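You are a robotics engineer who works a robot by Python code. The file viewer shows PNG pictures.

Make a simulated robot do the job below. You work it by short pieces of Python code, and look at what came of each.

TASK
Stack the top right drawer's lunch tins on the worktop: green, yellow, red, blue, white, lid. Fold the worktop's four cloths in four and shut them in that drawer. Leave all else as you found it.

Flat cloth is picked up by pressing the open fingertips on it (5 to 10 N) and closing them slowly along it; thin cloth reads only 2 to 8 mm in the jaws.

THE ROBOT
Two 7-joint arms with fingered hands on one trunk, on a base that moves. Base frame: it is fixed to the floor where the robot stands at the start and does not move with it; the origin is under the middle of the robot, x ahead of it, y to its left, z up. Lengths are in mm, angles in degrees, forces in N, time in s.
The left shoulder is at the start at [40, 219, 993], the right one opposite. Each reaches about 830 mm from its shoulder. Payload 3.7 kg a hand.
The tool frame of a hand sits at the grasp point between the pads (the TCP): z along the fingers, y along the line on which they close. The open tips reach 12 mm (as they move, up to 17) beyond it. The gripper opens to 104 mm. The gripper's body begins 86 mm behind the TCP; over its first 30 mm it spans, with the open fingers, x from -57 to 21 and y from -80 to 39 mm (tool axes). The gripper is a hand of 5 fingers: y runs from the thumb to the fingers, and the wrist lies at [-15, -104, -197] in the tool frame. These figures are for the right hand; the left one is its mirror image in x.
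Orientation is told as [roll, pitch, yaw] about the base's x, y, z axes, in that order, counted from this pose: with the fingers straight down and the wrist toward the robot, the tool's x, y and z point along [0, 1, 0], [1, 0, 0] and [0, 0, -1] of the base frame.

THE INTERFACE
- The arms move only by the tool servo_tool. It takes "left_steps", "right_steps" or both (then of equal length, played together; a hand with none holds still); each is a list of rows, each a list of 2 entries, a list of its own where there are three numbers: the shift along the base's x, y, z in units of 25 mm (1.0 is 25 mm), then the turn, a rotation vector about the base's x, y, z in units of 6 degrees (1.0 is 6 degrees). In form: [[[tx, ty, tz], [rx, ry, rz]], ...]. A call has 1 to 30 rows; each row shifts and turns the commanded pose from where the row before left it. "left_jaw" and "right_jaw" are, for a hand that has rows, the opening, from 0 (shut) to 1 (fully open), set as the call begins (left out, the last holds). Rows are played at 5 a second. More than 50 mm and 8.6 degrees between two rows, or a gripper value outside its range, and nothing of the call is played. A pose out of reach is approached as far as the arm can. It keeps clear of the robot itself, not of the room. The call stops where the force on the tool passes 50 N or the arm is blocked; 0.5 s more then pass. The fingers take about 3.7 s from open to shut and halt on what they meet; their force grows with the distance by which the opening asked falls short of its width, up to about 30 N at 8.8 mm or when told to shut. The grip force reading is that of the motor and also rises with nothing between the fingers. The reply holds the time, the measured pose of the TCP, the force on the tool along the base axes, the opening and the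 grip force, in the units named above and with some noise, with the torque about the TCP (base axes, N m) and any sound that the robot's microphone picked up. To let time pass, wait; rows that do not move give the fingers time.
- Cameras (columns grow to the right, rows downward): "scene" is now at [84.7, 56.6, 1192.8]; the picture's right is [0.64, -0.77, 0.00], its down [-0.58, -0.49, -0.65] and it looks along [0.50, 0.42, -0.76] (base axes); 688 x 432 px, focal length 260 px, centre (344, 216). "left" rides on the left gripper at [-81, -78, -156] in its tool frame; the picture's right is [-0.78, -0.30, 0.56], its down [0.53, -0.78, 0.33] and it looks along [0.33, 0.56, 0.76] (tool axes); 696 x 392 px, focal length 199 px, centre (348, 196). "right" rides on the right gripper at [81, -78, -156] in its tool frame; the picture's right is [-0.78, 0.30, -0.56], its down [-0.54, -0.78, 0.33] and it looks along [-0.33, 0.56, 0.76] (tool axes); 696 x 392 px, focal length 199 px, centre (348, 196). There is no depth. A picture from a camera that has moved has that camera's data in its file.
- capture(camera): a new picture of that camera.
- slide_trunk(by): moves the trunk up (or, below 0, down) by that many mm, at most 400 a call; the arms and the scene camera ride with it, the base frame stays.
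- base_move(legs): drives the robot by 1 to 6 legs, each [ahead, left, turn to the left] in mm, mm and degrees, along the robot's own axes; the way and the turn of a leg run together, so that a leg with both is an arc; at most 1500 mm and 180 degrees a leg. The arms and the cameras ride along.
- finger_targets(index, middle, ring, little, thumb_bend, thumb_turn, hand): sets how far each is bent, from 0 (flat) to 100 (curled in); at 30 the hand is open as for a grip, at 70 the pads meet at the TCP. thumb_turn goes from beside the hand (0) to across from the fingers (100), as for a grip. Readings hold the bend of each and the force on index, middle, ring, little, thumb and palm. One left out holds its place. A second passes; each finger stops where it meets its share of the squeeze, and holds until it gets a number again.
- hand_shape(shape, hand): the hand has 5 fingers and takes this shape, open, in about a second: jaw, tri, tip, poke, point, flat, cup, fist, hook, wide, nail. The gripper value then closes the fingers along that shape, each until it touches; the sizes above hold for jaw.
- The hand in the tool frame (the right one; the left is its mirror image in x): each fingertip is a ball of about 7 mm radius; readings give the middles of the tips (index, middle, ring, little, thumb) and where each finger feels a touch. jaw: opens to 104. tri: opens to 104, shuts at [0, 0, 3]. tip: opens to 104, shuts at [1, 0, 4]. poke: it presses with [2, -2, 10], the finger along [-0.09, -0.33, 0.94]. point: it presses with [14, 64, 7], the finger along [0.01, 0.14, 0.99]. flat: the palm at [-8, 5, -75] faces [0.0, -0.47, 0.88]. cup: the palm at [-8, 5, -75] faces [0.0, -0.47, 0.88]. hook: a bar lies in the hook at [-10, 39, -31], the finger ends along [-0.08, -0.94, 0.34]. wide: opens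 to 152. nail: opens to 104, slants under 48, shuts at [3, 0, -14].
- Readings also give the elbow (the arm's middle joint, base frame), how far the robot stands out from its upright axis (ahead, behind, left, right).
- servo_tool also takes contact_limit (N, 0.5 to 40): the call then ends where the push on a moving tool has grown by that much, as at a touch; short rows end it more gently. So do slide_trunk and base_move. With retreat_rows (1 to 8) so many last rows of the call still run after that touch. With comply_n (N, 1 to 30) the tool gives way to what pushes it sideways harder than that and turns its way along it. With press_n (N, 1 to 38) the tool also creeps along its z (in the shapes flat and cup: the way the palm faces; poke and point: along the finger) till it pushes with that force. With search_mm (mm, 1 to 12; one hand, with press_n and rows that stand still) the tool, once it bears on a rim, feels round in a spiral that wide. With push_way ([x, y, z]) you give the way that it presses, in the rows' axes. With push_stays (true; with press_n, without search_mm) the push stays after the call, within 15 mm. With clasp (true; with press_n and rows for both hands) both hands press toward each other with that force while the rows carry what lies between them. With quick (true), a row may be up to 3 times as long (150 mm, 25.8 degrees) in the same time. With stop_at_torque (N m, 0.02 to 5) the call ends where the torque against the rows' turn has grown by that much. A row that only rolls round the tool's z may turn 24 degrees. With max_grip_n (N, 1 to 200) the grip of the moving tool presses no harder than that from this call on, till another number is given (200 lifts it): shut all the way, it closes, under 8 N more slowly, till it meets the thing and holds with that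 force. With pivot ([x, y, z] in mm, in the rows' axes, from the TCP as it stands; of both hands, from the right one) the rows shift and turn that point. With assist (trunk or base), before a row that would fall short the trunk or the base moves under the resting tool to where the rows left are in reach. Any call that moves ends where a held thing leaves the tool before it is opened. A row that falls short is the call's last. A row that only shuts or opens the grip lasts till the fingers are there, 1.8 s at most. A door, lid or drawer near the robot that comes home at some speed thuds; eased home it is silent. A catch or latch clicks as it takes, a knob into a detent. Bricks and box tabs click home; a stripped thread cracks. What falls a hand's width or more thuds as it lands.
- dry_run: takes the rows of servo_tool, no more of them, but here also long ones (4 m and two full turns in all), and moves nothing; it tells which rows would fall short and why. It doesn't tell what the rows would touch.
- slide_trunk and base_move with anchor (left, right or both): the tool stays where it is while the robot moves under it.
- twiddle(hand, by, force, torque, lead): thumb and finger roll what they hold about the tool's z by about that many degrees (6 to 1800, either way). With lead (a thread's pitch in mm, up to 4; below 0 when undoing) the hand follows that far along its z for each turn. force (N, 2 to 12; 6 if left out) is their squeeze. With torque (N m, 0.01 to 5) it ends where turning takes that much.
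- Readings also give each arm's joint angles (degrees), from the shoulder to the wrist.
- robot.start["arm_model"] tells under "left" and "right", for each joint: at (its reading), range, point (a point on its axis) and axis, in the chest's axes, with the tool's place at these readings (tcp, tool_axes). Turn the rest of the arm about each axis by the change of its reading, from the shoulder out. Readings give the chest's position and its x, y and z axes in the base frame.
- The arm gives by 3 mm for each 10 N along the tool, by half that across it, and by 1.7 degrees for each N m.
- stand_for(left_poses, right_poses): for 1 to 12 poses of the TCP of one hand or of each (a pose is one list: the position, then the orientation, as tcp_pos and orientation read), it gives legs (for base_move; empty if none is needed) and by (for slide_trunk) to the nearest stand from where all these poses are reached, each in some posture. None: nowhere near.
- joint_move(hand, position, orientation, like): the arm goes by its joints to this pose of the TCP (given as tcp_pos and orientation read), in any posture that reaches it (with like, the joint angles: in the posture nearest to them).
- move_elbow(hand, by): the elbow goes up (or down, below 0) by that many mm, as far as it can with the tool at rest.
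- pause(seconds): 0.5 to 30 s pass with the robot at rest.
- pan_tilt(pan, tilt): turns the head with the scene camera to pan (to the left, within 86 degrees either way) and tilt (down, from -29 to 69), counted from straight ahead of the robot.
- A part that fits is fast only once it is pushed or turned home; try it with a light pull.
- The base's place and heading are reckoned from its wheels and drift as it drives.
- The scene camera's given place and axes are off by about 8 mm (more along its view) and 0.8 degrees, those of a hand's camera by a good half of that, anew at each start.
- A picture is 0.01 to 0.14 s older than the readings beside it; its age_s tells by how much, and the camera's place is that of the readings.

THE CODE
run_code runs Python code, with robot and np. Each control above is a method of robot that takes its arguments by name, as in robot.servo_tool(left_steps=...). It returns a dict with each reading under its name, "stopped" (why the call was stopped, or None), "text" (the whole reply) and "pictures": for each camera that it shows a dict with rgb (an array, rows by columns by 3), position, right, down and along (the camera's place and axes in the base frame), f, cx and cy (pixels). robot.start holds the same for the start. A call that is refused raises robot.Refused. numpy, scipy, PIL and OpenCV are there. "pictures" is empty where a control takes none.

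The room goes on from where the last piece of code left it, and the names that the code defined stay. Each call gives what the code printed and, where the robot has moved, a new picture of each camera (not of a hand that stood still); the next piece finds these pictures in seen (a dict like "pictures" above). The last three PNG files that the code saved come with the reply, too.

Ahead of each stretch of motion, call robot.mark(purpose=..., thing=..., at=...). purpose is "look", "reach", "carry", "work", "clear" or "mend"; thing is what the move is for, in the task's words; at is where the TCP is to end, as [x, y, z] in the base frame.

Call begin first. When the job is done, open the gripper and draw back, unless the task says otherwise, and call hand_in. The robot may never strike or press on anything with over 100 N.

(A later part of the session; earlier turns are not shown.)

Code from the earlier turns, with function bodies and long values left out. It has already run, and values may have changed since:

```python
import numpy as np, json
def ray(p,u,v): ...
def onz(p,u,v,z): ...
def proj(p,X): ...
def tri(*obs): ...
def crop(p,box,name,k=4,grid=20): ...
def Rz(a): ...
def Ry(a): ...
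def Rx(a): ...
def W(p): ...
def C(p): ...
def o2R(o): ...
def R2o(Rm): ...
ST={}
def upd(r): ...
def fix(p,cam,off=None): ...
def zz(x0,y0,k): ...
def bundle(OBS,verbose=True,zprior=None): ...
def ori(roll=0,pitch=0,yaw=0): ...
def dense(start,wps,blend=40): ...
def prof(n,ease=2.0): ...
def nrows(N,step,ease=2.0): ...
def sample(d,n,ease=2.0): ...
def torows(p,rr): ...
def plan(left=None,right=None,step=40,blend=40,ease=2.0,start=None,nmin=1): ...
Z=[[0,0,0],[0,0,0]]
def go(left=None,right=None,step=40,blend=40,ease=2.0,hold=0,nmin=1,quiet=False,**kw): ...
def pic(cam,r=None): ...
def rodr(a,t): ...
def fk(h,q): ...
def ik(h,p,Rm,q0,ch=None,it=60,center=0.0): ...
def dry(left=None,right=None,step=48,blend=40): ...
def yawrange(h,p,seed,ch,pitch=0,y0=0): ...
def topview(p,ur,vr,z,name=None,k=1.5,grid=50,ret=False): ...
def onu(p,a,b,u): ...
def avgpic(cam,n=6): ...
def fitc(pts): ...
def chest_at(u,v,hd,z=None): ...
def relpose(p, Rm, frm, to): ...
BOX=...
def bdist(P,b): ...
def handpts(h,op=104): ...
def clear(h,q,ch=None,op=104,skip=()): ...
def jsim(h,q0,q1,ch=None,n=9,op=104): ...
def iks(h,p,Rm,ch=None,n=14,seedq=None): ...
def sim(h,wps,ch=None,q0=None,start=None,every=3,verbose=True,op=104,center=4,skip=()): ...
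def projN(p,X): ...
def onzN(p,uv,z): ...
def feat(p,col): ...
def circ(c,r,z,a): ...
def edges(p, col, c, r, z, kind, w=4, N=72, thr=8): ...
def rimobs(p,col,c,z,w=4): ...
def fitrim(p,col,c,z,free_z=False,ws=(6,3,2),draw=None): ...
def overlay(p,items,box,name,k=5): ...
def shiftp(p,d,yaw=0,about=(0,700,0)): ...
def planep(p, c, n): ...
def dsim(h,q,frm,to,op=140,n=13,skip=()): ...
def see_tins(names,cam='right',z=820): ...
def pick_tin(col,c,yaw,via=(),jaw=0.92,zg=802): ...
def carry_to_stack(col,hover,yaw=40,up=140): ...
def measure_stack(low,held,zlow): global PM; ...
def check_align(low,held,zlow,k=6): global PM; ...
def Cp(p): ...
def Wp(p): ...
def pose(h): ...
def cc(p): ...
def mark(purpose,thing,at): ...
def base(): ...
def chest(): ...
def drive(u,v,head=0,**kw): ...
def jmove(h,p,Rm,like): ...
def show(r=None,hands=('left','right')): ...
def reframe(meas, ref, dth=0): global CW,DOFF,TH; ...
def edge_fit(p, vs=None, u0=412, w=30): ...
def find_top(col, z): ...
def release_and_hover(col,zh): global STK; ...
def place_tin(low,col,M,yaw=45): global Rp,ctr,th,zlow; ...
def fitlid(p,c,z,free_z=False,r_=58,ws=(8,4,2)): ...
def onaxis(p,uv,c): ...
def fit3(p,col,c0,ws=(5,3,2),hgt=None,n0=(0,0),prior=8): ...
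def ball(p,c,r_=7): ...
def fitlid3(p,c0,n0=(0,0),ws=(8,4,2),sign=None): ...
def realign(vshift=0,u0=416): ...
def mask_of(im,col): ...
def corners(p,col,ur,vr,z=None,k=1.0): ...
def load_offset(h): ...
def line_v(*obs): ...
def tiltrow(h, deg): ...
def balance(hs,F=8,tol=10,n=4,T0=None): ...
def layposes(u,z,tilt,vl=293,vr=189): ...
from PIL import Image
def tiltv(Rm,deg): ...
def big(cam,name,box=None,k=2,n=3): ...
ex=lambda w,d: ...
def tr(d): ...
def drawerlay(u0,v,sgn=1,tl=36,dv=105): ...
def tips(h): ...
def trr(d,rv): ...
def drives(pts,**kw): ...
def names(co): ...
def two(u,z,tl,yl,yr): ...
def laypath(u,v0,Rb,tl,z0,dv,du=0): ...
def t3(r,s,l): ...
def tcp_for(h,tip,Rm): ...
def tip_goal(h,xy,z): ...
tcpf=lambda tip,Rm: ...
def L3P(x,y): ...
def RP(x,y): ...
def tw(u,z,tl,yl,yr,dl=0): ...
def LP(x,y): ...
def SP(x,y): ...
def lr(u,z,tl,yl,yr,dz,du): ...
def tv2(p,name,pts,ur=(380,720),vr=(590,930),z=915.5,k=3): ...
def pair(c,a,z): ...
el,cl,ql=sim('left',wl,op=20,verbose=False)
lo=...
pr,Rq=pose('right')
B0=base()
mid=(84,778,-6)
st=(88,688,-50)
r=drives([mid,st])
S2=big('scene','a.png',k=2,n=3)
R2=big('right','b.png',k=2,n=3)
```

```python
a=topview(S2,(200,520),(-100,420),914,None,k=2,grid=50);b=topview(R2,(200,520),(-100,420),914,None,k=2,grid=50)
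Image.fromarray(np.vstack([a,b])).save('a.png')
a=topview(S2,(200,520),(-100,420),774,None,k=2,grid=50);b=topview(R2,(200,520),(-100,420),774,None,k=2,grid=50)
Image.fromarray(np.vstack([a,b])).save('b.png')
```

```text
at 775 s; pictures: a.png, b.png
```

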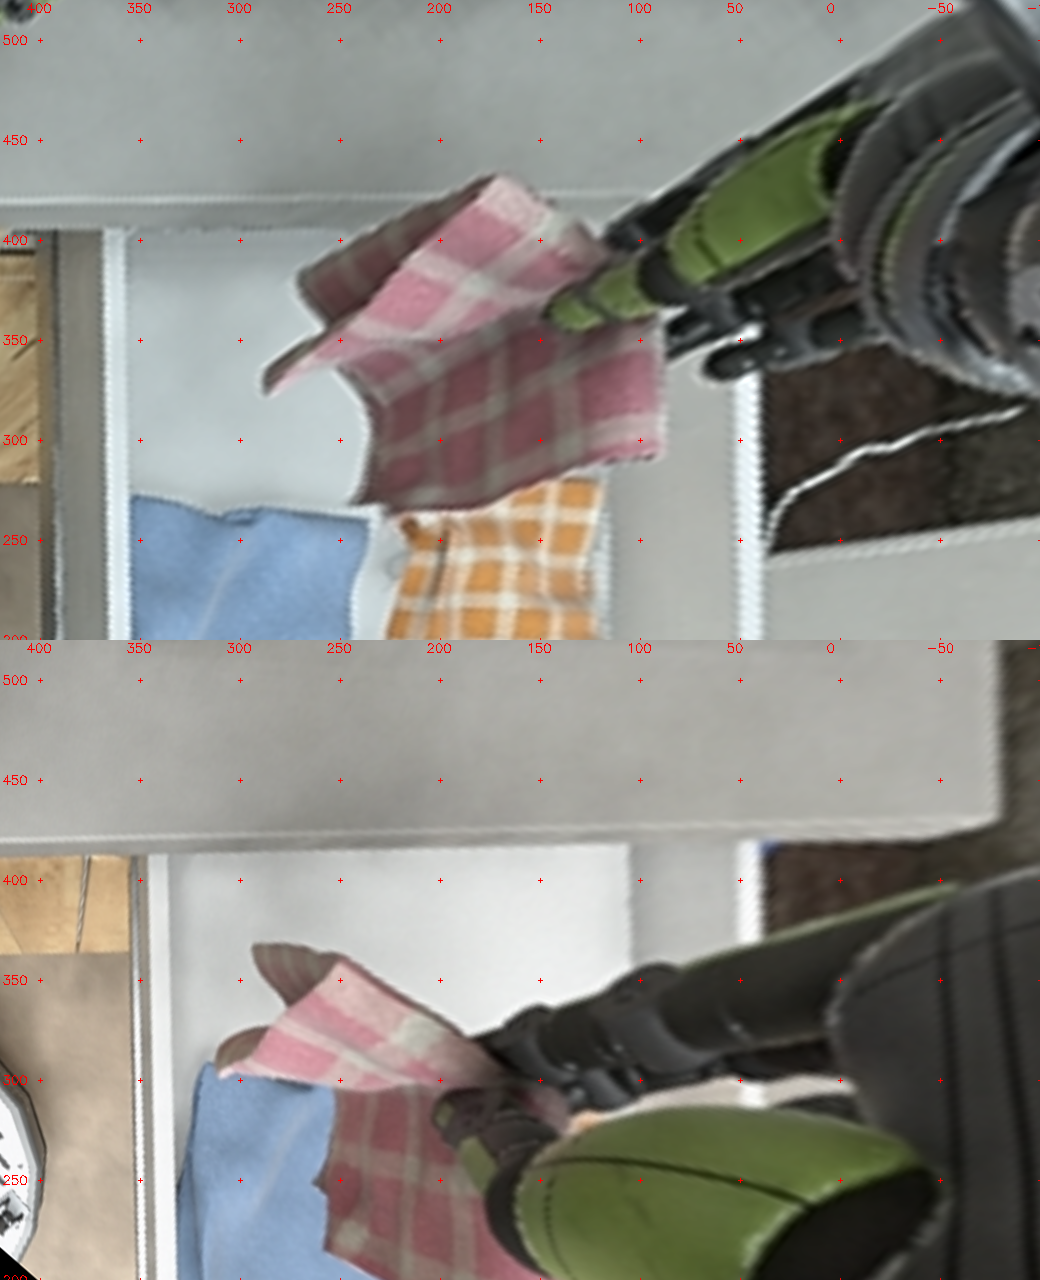

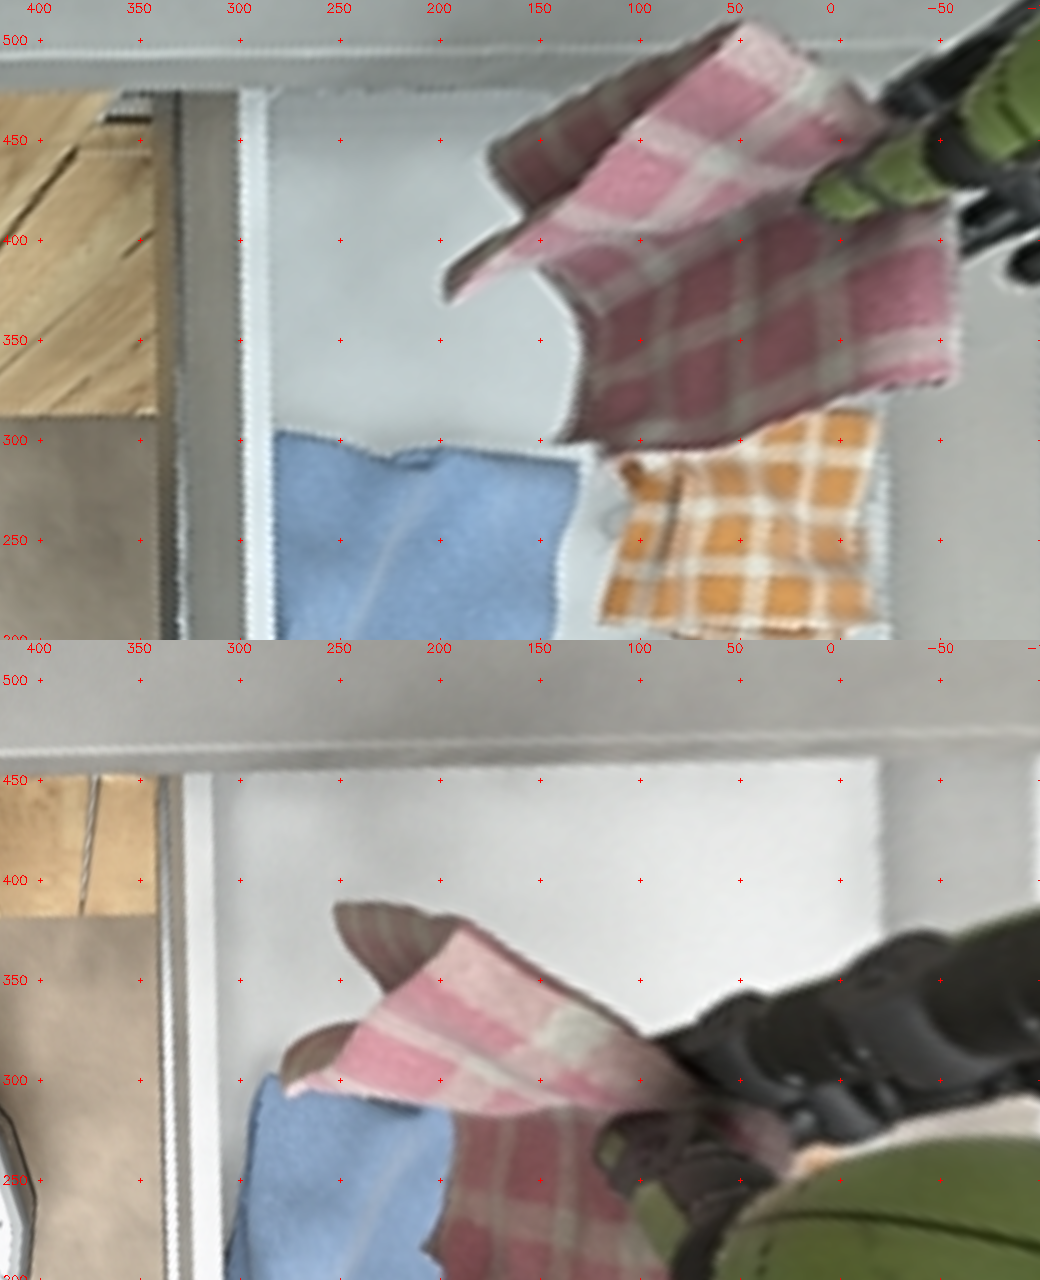

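```python
old=BOX['counter'];BOX['counter']=([420,-90,882],[1030,1565,914])
w1=[([342,268,1030],ori(0,10,-78)),([353,265,935],ori(0,20,-89)),([358,263,895],ori(0,25,-89))]
w2=[([363,258,876],ori(0,27,-89)),([370,238,856],ori(0,29,-89)),([372,176,803],ori(0,35,-89)),([372,152,790],ori(0,36,-89))]
w3=[([372,107,800],ori(0,27,-89))]
print(sim('right',w1+w2+w3,op=10,every=3,skip=('dfloor',)))
dry(right=w1+w2+w3);
print(pose('left')[0],Cp(ST['left_elbow']))
```

```text
0 [ 311.  278. 1071.] q [ 96.  37. -88. 121.  60. -89.  84.] err 0 0 elb [ -18.  198. 1256.] (173, 'rack', 'fing')
3 [ 327.  273. 1049.] q [ 95.  30. -91. 113.  63. -93.  96.] err 0 0 elb [  17.  204. 1255.] (147, 'counter', 'tip')
6 [ 342.  268. 1018.] q [ 94.  25. -94. 103.  67. -94. 106.] err 0 0 elb [  45.  211. 1246.] (113, 'counter', 'tip')
9 [353. 265. 939.] q [ 85.  23. -97.  92.  69. -87. 109.] err 0 0 elb [  57.  216. 1203.] (55, 'counter', 'tip')
12 [366. 243. 864.] q [ 77.  20. -96.  75.  71. -78.  98.] err 0 0 elb [  67.  228. 1157.] (30, 'counter', 'fing')
15 [372. 181. 809.] q [ 70.  12. -91.  44.  77. -72.  73.] err 0 0 elb [  96.  255. 1123.] (25, 'rack', 'cam')
18 [372. 107. 800.] q [ 70.  -2. -82.   7.  70. -64.  52.] err 0 0 elb [ 159.  304. 1123.] (25, 'rack', 'cam')
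(0, (23, 'counter', 'hand', 17), array([ 69.7,  -1.9, -81.7,   7.5,  70. , -64.5,  51.9]))
11 rows: every row is in reach
[ 413.3  498.8 1079.7] [ 594.2  840.  1197.8]
at 775 s; pictures: scene
```

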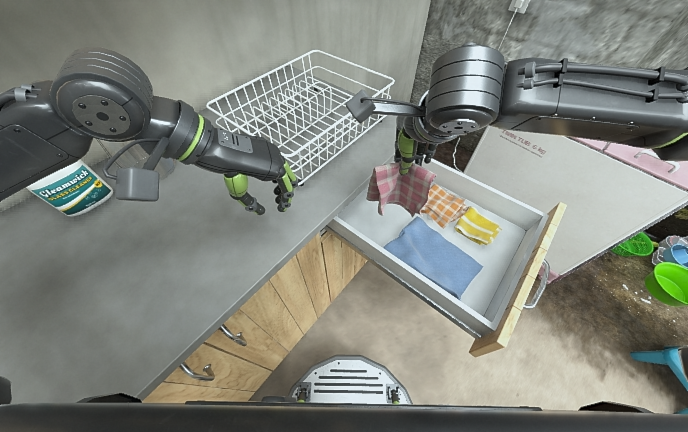

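```python
w1=[([342,266,1030],ori(0,10,-78)),([353,263,935],ori(0,20,-89)),([357,262,898],ori(0,24,-89))]
mark('carry','pink cloth',[372,157,790])
r=go(right=w1,step=24,hold=1)
R2=big('right','b.png',k=2,n=1)
L2=big('left','a.png',box=(240,60,440,240),k=5,n=1)
S2=big('scene','c.png',box=(330,150,490,290),k=6,n=2)
```

```text
right p [357.1 262.4 897.4] o [ -0.1  24.1 -89.1] F [ 0.7  1.  -0.5] open 0.0 gf 29.7 ff [0.0, 0.0, 0.0, 0.0, 0.0, 0.0] q [ 76.  22. -90.  86.  64. -87. 104.] elb [  53.  226. 1156.]
base [ 86.4 684.1 -50.1] chest z 1229.5 t 778.4
at 779 s; pictures: scene, right, b.png, a.png, c.png
```

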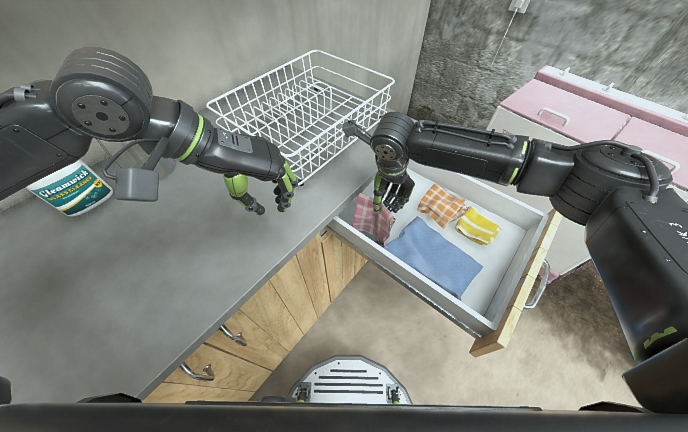

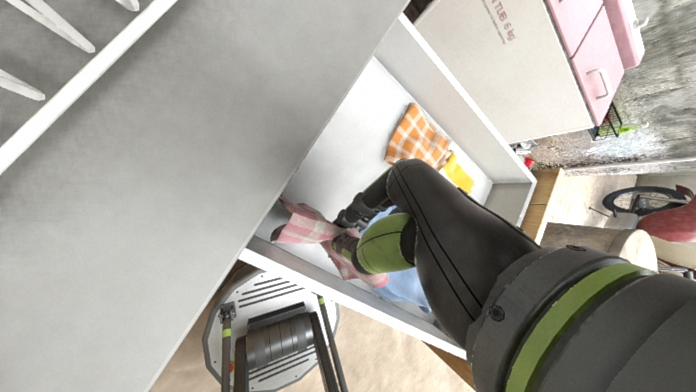

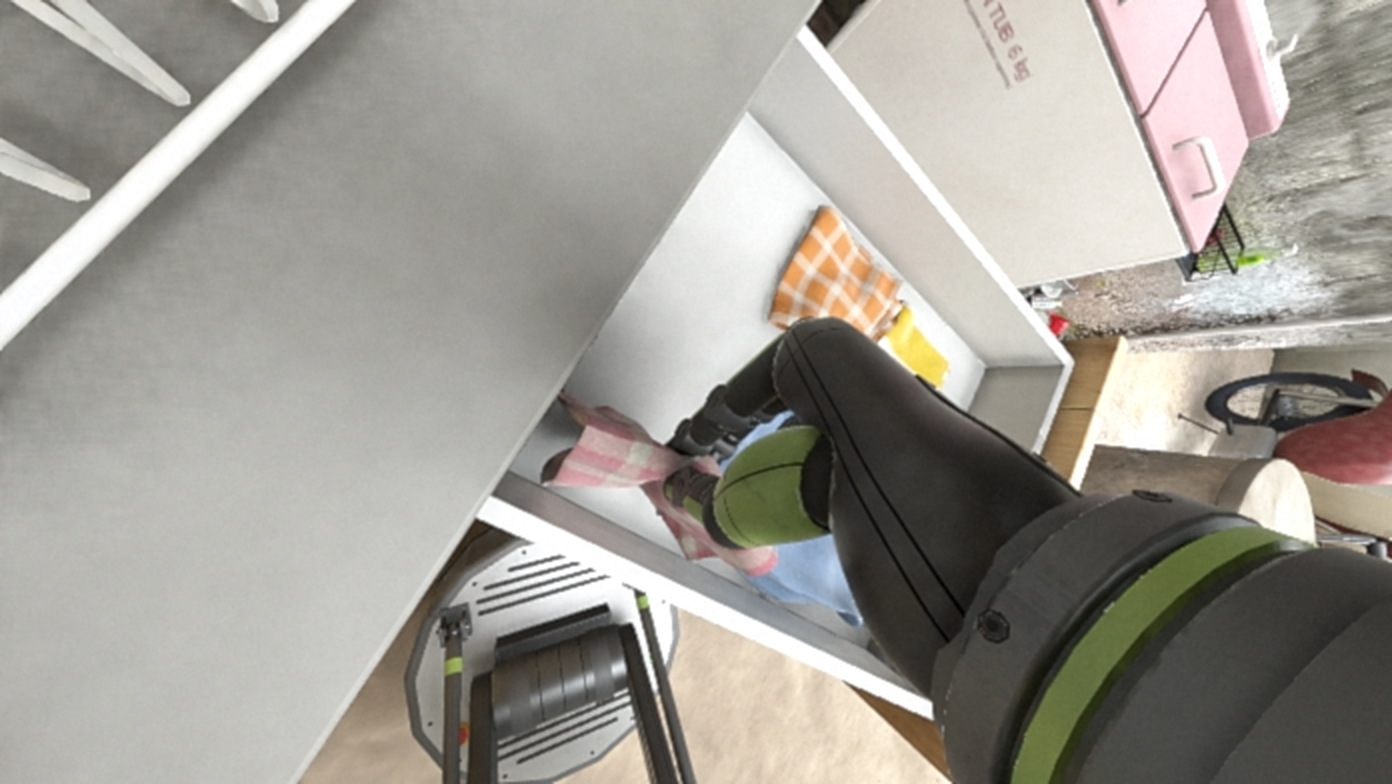

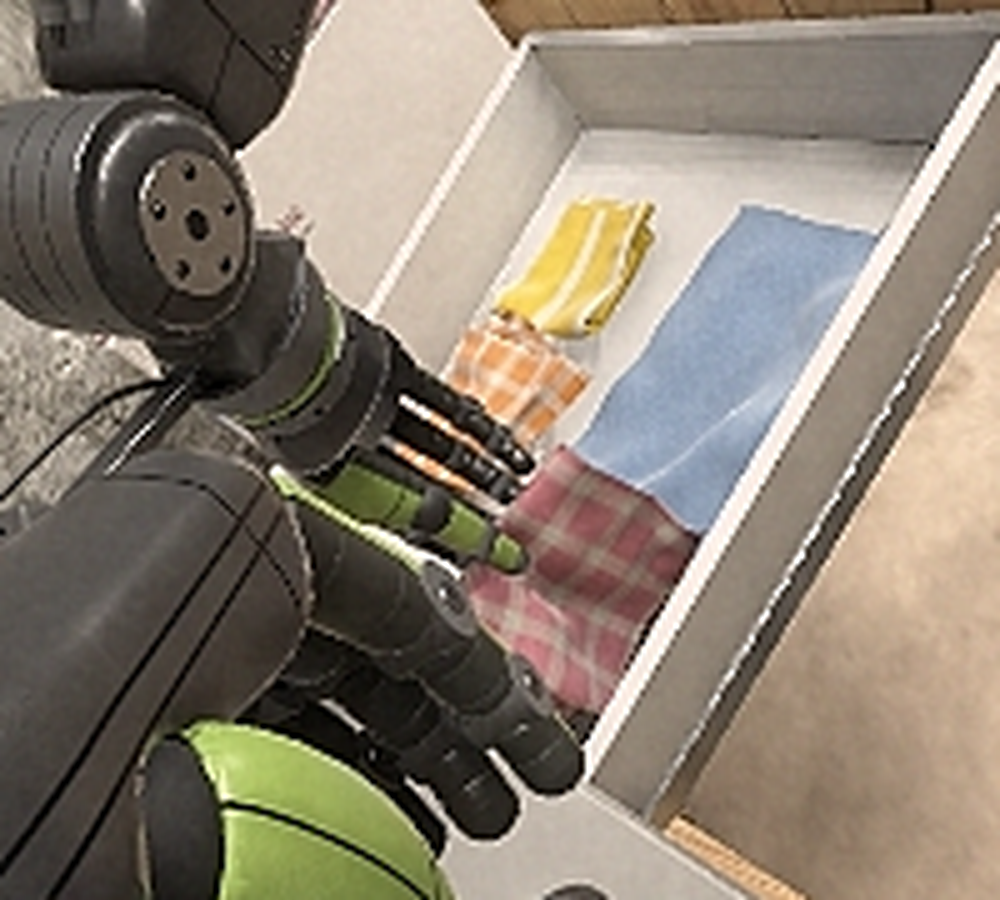

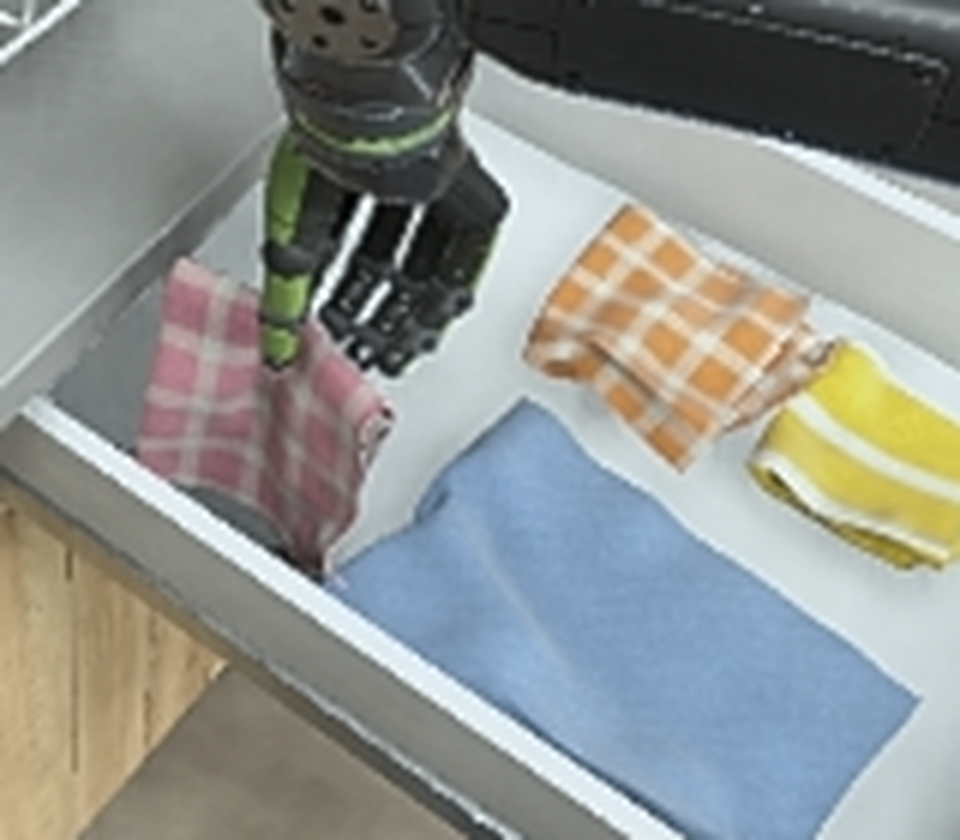

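```python
w2=[([366,258,880],ori(0,27,-89)),([372,240,858],ori(0,29,-89)),([373,180,804],ori(0,35,-89)),([373,157,790],ori(0,36,-89))]
r=go(right=w2,step=13,blend=20,hold=1,contact_limit=10)
R2=big('right','b.png',box=(200,100,480,340),k=4,n=1)
L2=big('left','a.png',box=(240,60,440,240),k=5,n=1)
S2=big('scene','c.png',box=(330,150,490,290),k=6,n=2)
```

```text
right p [373.3 155.4 790. ] o [ -0.1  36.  -89.2] F [ 1.   1.2 -0.4] open 0.0 gf 30.1 ff [0.1, 0.0, 0.1, 0.0, 0.0, 0.0] q [ 68.   3. -83.  19.  76. -70.  56.] elb [ 136.  292. 1113.]
base [ 86.4 684.1 -50.1] chest z 1230.5 t 785.8
at 786 s; pictures: scene, right, b.png, a.png, c.png
```

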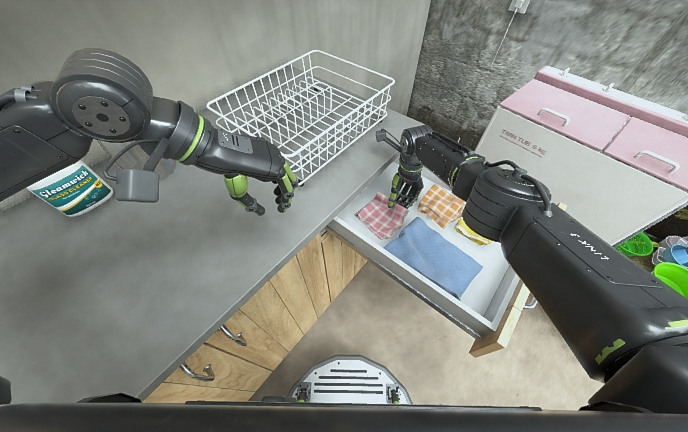

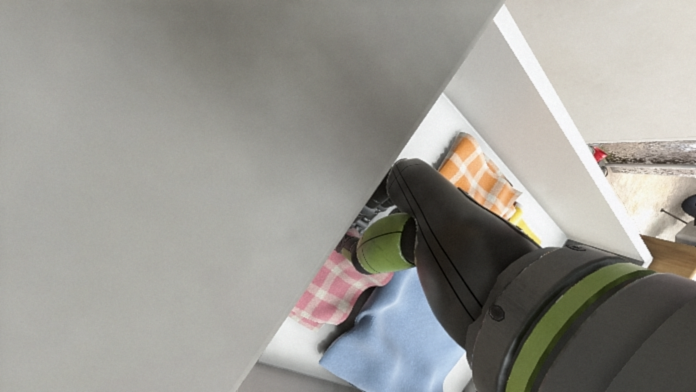

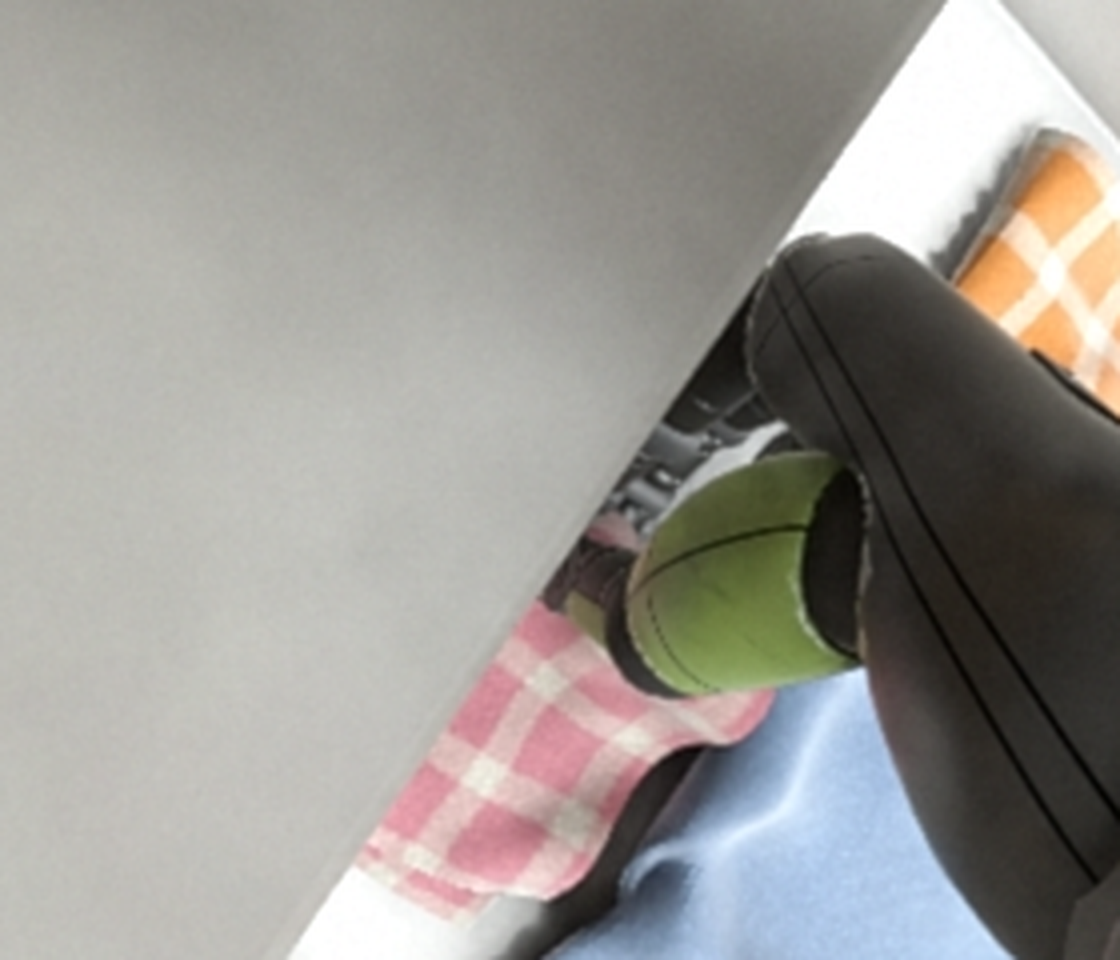

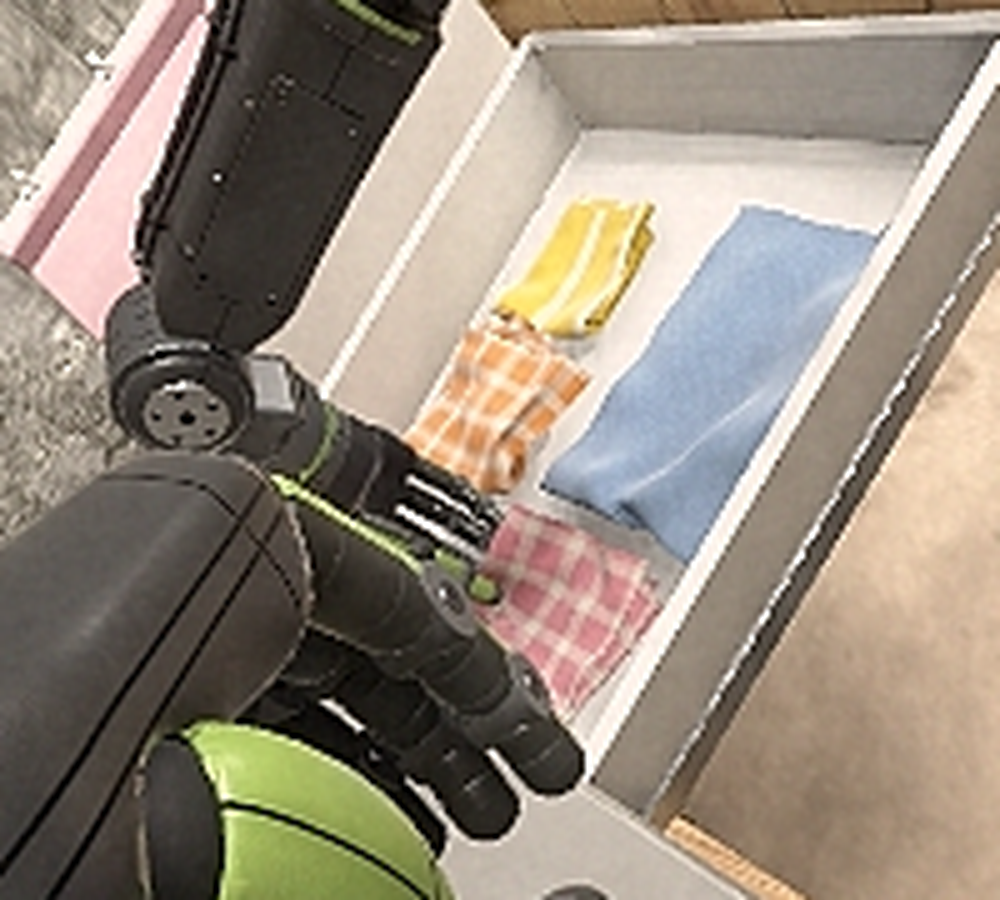

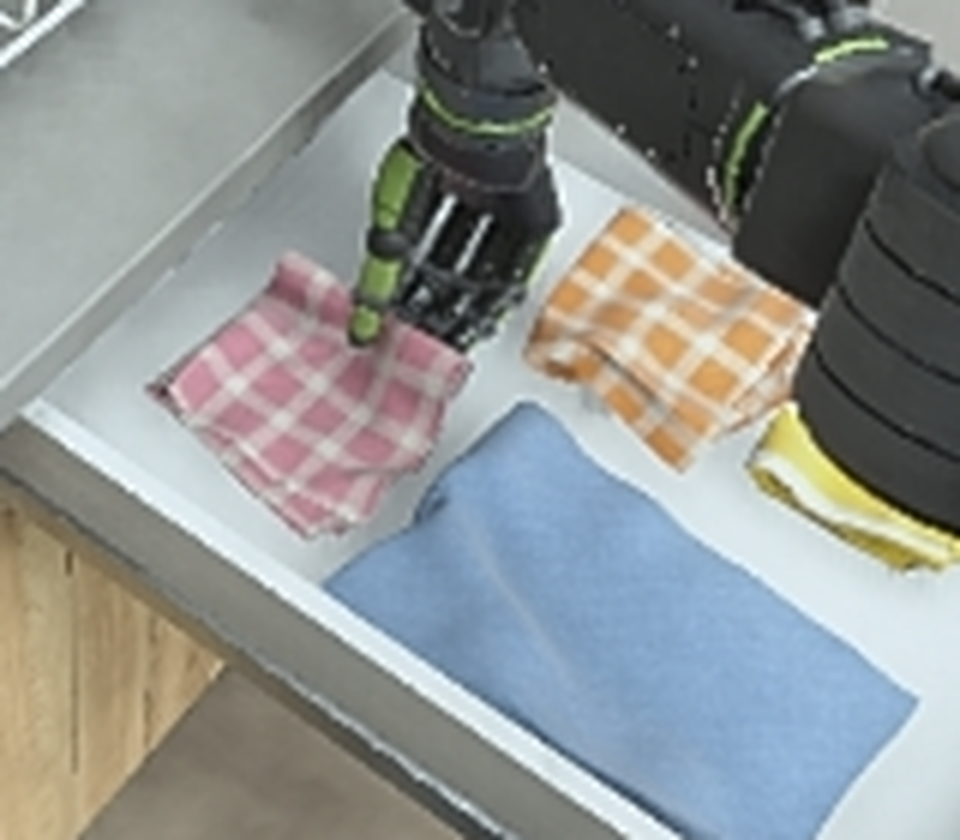

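```python
mark('clear','pink cloth',[345,125,900])
w3=[([372,150,795],ori(0,33,-89)),([370,135,798],ori(0,27,-89)),([368,112,803],ori(0,20,-89))]
print(sim('right',w3+[([350,112,850],ori(0,12,-85))],op=22,verbose=False,skip=('dfloor',)))
r=robot.servo_tool(right_steps=[tr([0,0,2]),tr([0,0,1.5]),Z],right_jaw=0.2);upd(r)
r=go(right=w3,step=10,blend=10)
L2=big('left','a.png',box=(300,120,400,220),k=10,n=2)
S2=big('scene','c.png',box=(340,170,440,255),k=10,n=4)
```

```text
(0, (27, 'rack', 'cam', 2), array([ 72.9,  22.2, -91.6,  63.6,  53.2, -72. ,  85.1]))
right p [368.8 112.7 802.1] o [  0.3  19.8 -88.9] F [ 0.9  0.8 -0.4] open 22.2 gf 0.0 ff [0.0, 0.0, 0.0, 0.0, 0.1, 0.0] q [ 70.  12. -93.  41.  65. -65.  76.] elb [  98.  258. 1124.]
base [ 86.4 684.1 -50.1] chest z 1230.1 t 791.0
at 791 s; pictures: scene, right, a.png, c.png
```

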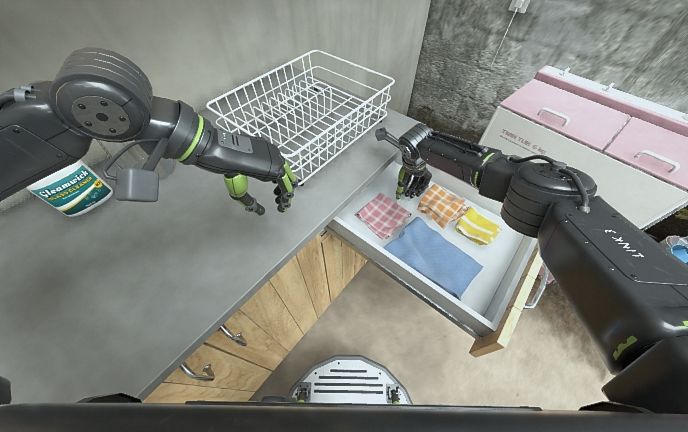

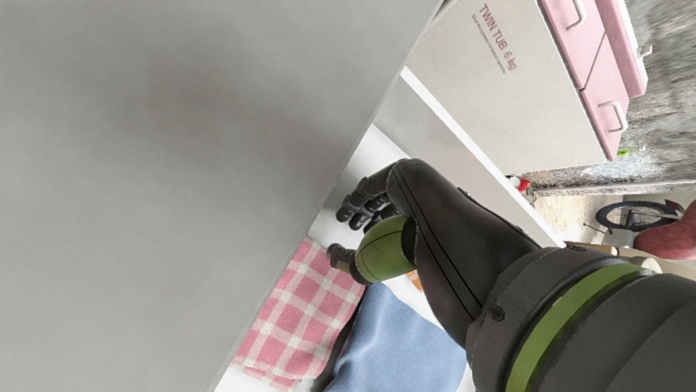

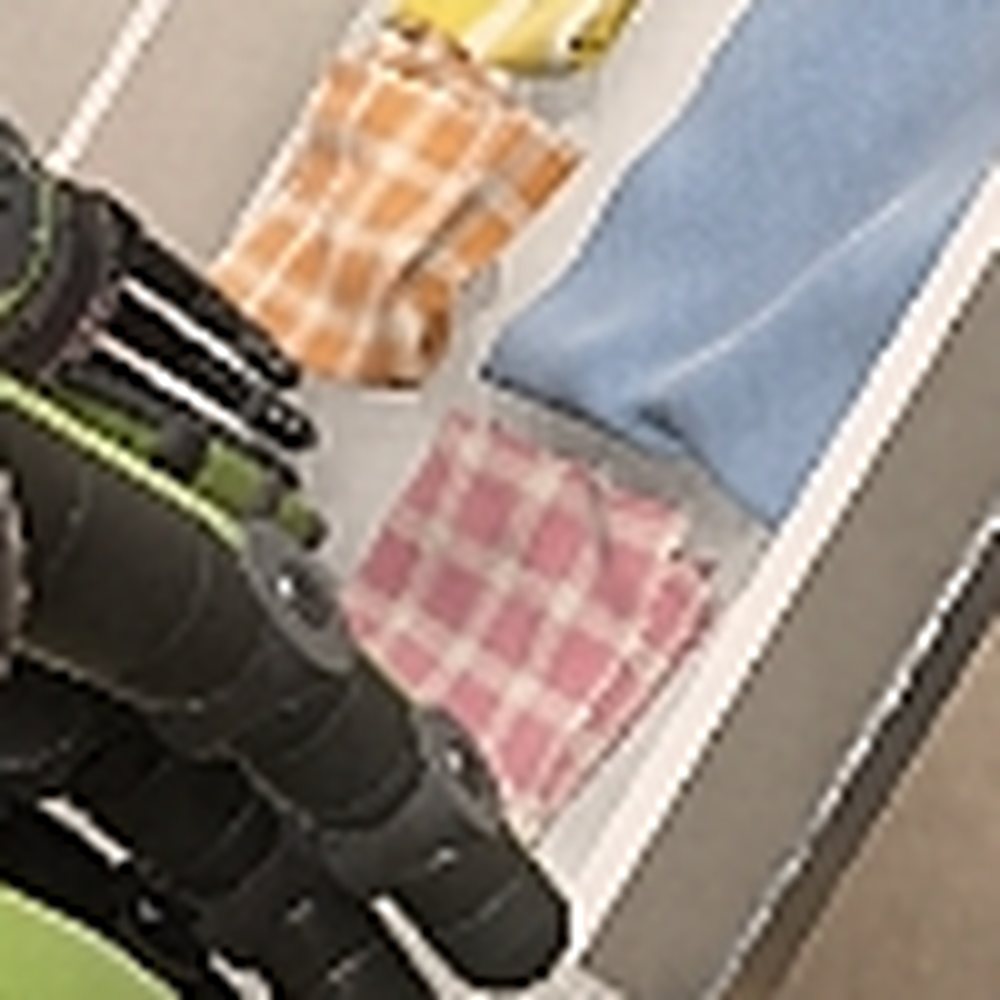

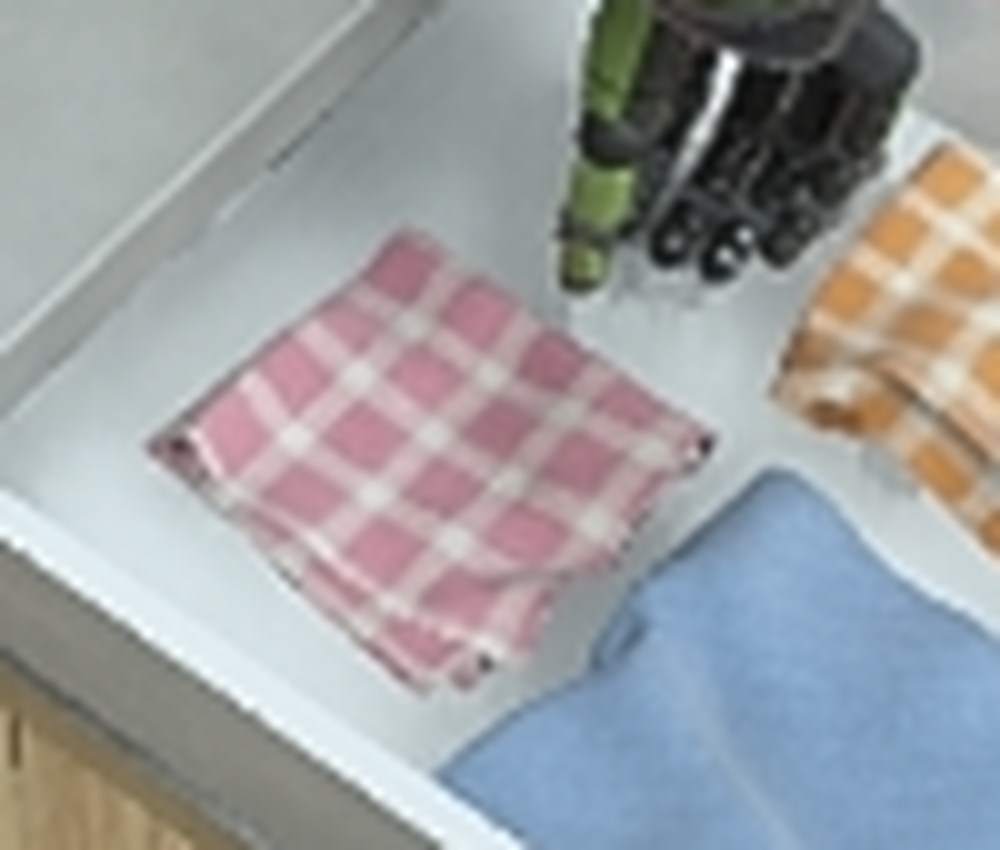

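```python
BOX['counter']=old
q0=np.array(ST['right_joint angles'],float)
rng=np.array(robot.start['arm_model']['right']['range'])
res=[]
for st in [(86,684,-50),(0,680,-50),(-60,660,-50),(-60,660,-30),(-120,640,-45),(-120,640,-25),(-180,620,-40),(-180,620,-20),(-180,600,0),(-240,600,-20)]:
  for pit in(-45,-60):
    ch=chest_at(*st,z=1230);Rh=ori(0,pit,0)
    s0=relpose([200,200,1000],ori(0,-10,-50),base(),st)
    e0,_,q=sim('right',[([200,200,1000],ori(0,-10,-50))],verbose=False)
    e1,_,q=sim('right',[([-95,175,845],Rh),([-55,175,805],Rh)],ch=ch,q0=q,start=s0,verbose=False)
    qs=q.copy();m=1e9;worst=e1
    for u in np.linspace(-55,415,12):
        q,ep,er,pts=ik('right',np.array([u,175,805.]),Rh,q,ch,center=4);worst=max(worst,ep+3*er);m=min(m,(q-rng[:,0]).min(),(rng[:,1]-q).min())
        if u==-55: el=pts[3].round()
    print(st,pit,round(worst),round(m),qs.round(),q.round(),el)
```

```text
(86, 684, -50) -45 0 27 [  44.   73. -124.   61.   46.   85.   19.] [ 53.  28. -95.  52.  40.  34.  27.] [-246.  271. 1141.]
(86, 684, -50) -60 179 2 [  46.   65. -145.   66. -112. -102.  170.] [  69.   29. -136.   56.  -85.  -61.  170.] [-214.  259. 1118.]
(0, 680, -50) -45 350 2 [ -64.  108.  -13.  100. -111.  -59.  170.] [-64. 145.  24. 106. -65. -30. 170.] [-316.  242. 1253.]
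(0, 680, -50) -60 437 2 [ -64.  106.  -15.   98. -113.  -68.  170.] [-64. 145.  21. 108. -66. -39. 170.] [-327.  248. 1247.]
(-60, 660, -50) -45 125 2 [  67.   65. -145.   89. -111.  -66.  170.] [  61.   10. -106.   39.  -93.  -24.  170.] [-337.  208. 1157.]
(-60, 660, -50) -60 165 2 [  57.   56. -145.   77. -107.  -88.  170.] [  61.    7. -124.   35.  -79.  -45.  170.] [-306.  209. 1115.]
(-60, 660, -30) -45 49 2 [  49.   77. -145.   87. -107.  -85.  170.] [  56.   35. -102.   57.  -92.  -31.  170.] [-245.  158. 1163.]
(-60, 660, -30) -60 110 2 [  38.   65. -145.   74.  -99. -109.  170.] [ 51.  34. -99.  49. -97. -48. 170.] [-211.  166. 1106.]
(-120, 640, -45) -45 121 2 [  67.   63. -145.   92. -106.  -65.  170.] [  62.    5. -113.   31.  -82.  -25.  170.] [-348.  164. 1154.]
(-120, 640, -45) -60 143 2 [  57.   54. -145.   79. -103.  -88.  170.] [  55.    4. -104.   29.  -93.  -37.  170.] [-316.  169. 1110.]
(-120, 640, -25) -45 61 2 [  38.   79. -129.   92. -107.  -80.  170.] [ 52.  33. -90.  50. -96. -27. 170.] [-277.  129. 1162.]
(-120, 640, -25) -60 84 2 [  39.   63. -145.   77.  -96. -108.  170.] [ 50.  29. -97.  43. -93. -47. 170.] [-219.  136. 1101.]
(-180, 620, -40) -45 87 2 [  57.   65. -130.   94. -107.  -58.  170.] [ 58.  -1. -99.  24. -92. -19. 170.] [-384.  135. 1139.]
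(-180, 620, -40) -60 119 2 [  57.   52. -145.   81.  -98.  -88.  170.] [  58.   -1. -113.   23.  -79.  -36.  170.] [-321.  135. 1103.]
(-180, 620, -20) -45 38 2 [  18.   80. -105.   97. -104.  -74.  164.] [ 54.  27. -91.  42. -91. -26. 170.] [-307.  103. 1156.]
(-180, 620, -20) -60 70 2 [  11.   70. -101.   83. -107.  -92.  168.] [  54.   24. -108.   37.  -79.  -48.  170.] [-299.  119. 1103.]
(-180, 600, 0) -45 44 7 [ -19.   75.  -91.   96.  -94. -101.  159.] [ 31.  52. -66.  63. -92. -31. 165.] [-173.   77. 1136.]
(-180, 600, 0) -60 41 2 [ -32.   64.  -69.   81. -104. -108.  164.] [ 32.  47. -74.  52. -94. -52. 170.] [-218.  102. 1095.]
(-240, 600, -20) -45 51 2 [  26.   76. -105.  101.  -98.  -66.  159.] [  59.   15. -104.   28.  -78.  -26.  170.] [-349.   82. 1142.]
(-240, 600, -20) -60 94 2 [  19.   67. -102.   87. -104.  -85.  164.] [ 51.  15. -84.  25. -98. -36. 170.] [-337.   98. 1094.]
at 791 s; pictures: none, as the robot has not moved
```

```python
S2=big('scene','a.png',box=(460,190,580,370),k=6,n=6)
topview(S2,(-150,100),(-100,420),805,'b.png',k=2,grid=50)
Rh=ori(0,-48,0);zt=Rh[:,2];Hd=np.array([-50,160,805.])
wa=[([350,115,860],ori(0,12,-85)),([270,150,960],ori(0,0,-72))]
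wb=[([60,170,985],ori(0,-20,-35)),(Hd-zt*130+[20,0,40],ori(0,-42,-5)),(Hd-zt*60,Rh),(Hd,Rh)]
wc=[([415,160,805],Rh)]
print(sim('right',wa+wb+wc,op=40,every=2,skip=('dhandle','dfloor','dfront','dleft','dright')))
dry(right=wa+wb+wc);
```

```text
0 [369. 113. 802.] q [ 70.  12. -92.  40.  64. -65.  76.] err 0 0 elb [  99.  256. 1121.] (23, 'counter', 'hand')
2 [348. 117. 857.] q [ 75.  23. -95.  66.  56. -72.  87.] err 0 0 elb [  48.  222. 1151.] (39, 'counter', 'fing')
4 [315. 130. 904.] q [ 79.  33. -95.  87.  50. -77.  91.] err 0 0 elb [  -2.  204. 1174.] (71, 'counter', 'fing')
6 [278. 145. 946.] q [ 82.  43. -95. 104.  45. -80.  91.] err 0 0 elb [ -53.  197. 1193.] (116, 'counter', 'tip')
8 [230. 154. 965.] q [ 82.  55. -95. 118.  39. -76.  87.] err 0 0 elb [-122.  203. 1199.] (165, 'counter', 'tip')
10 [176. 159. 971.] q [ 79.  71. -95. 129.  32. -64.  80.] err 0 0 elb [-203.  233. 1204.] (216, 'counter', 'tip')
12 [122. 164. 978.] q [ 75.  88. -95. 134.  26. -45.  71.] err 0 0 elb [-277.  286. 1220.] (268, 'counter', 'tip')
14 [ 68. 168. 982.] q [ 70. 103. -96. 134.  24. -21.  61.] err 0 0 elb [-327.  349. 1246.] (320, 'counter', 'tip')
16 [ 14. 168. 972.] q [  68.  111. -102.  125.   20.    7.   55.] err 0 0 elb [-346.  389. 1264.] (372, 'counter', 'tip')
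18 [-40. 165. 956.] q [  68.  112. -110.  110.   18.   35.   49.] err 0 0 elb [-348.  395. 1263.] (424, 'counter', 'tip')
20 [-95. 162. 941.] q [  67.  107. -118.   91.   21.   61.   42.] err 0 0 elb [-339.  371. 1251.] (478, 'counter', 'tip')
22 [-116.  160.  908.] q [  62.   95. -127.   74.   31.   81.   32.] err 0 0 elb [-307.  320. 1224.] (499, 'counter', 'tip')
24 [-95. 160. 855.] q [  48.   79. -126.   61.   43.   91.   24.] err 0 0 elb [-262.  279. 1171.] (479, 'counter', 'tip')
26 [-56. 160. 816.] q [  39.   71. -117.   55.   45.   89.   23.] err 0 0 elb [-239.  272. 1132.] (443, 'counter', 'tip')
28 [ -1. 160. 805.] q [  38.   70. -110.   61.   42.   80.   23.] err 0 0 elb [-230.  269. 1125.] (389, 'counter', 'tip')
30 [ 58. 160. 805.] q [  40.   68. -104.   67.   40.   70.   23.] err 0 0 elb [-220.  264. 1120.] (331, 'counter', 'tip')
32 [118. 160. 805.] q [  41.   64. -100.   70.   39.   62.   23.] err 0 0 elb [-203.  259. 1109.] (273, 'counter', 'tip')
34 [177. 160. 805.] q [ 42.  59. -96.  70.  38.  54.  23.] err 0 0 elb [-179.  253. 1094.] (215, 'counter', 'tip')
36 [237. 160. 805.] q [ 44.  52. -93.  68.  38.  48.  24.] err 0 0 elb [-146.  249. 1078.] (158, 'counter', 'tip')
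38 [296. 160. 805.] q [ 46.  45. -92.  64.  37.  43.  26.] err 0 0 elb [-106.  247. 1063.] (103, 'counter', 'fing')
40 [356. 160. 805.] q [ 48.  36. -91.  56.  35.  40.  28.] err 0 0 elb [ -58.  250. 1050.] (46, 'counter', 'fing')
42 [415. 160. 805.] q [ 51.  25. -91.  44.  33.  40.  32.] err 0 0 elb [   1.  262. 1042.] (12, 'counter', 'fing')
(0, (12, 'counter', 'fing', 42), array([ 50.7,  25.3, -91. ,  44.5,  33.3,  40.2,  32.2]))
27 rows: every row is in reach
at 791 s; pictures: scene, a.png, b.png
```

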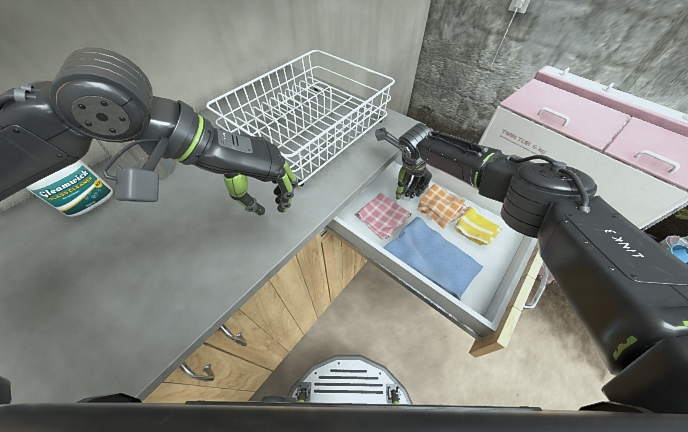

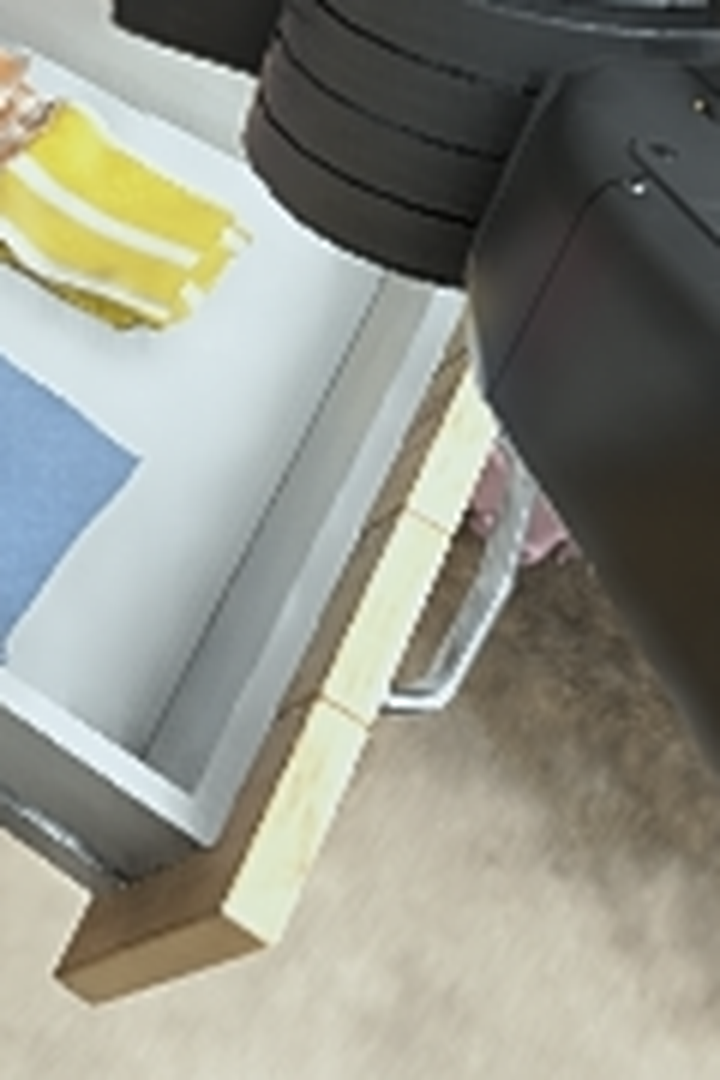

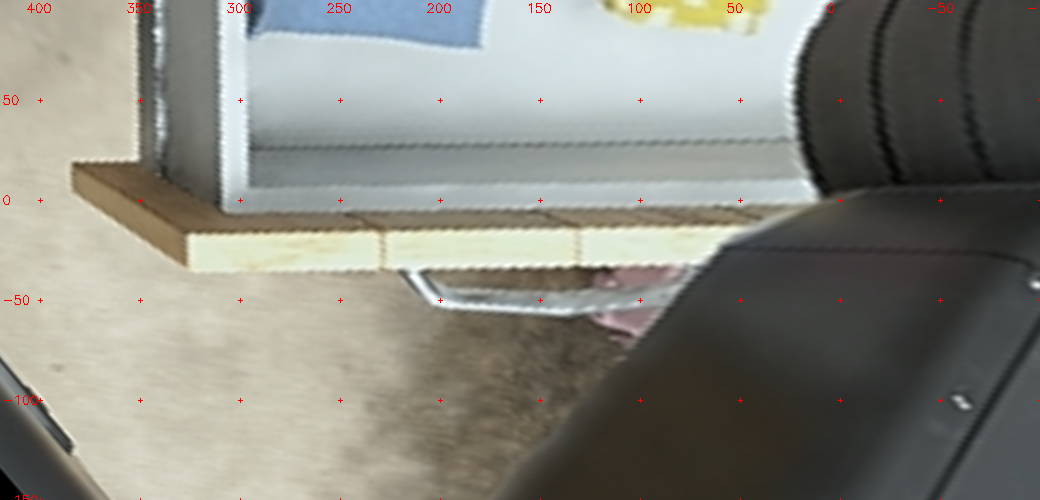

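```python
mark('reach','top right drawer',Hd)
r=go(right=[([350,115,860],ori(0,12,-85)),([280,147,950],ori(0,2,-74)),([200,158,968],ori(0,-7,-60))],step=35,right_jaw=0.4)
R2=big('right','a.png',k=2,n=6)
S2=big('scene','x.png',n=6);L2=big('left','x.png',n=6)
a=topview(R2,(0,480),(-40,360),778,None,k=2,grid=50);b=topview(S2,(0,480),(-40,360),778,None,k=2,grid=50)
Image.fromarray(np.hstack([a,b])).save('b.png')
L2=big('left','c.png',box=(300,70,440,210),k=7,n=8)
```

```text
right p [199.2 158.2 968.1] o [ -0.1  -6.8 -60.3] F [ 0.   0.1 -0.3] open 41.1 gf 0.0 ff [0.0, 0.0, 0.0, 0.0, 0.0, 0.0] q [  86.   63. -102.  125.   35.  -71.   86.] elb [-162.  216. 1215.]
base [ 86.4 684.1 -50.1] chest z 1228.8 t 793.6
at 794 s; pictures: scene, right, x.png, b.png, c.png
```

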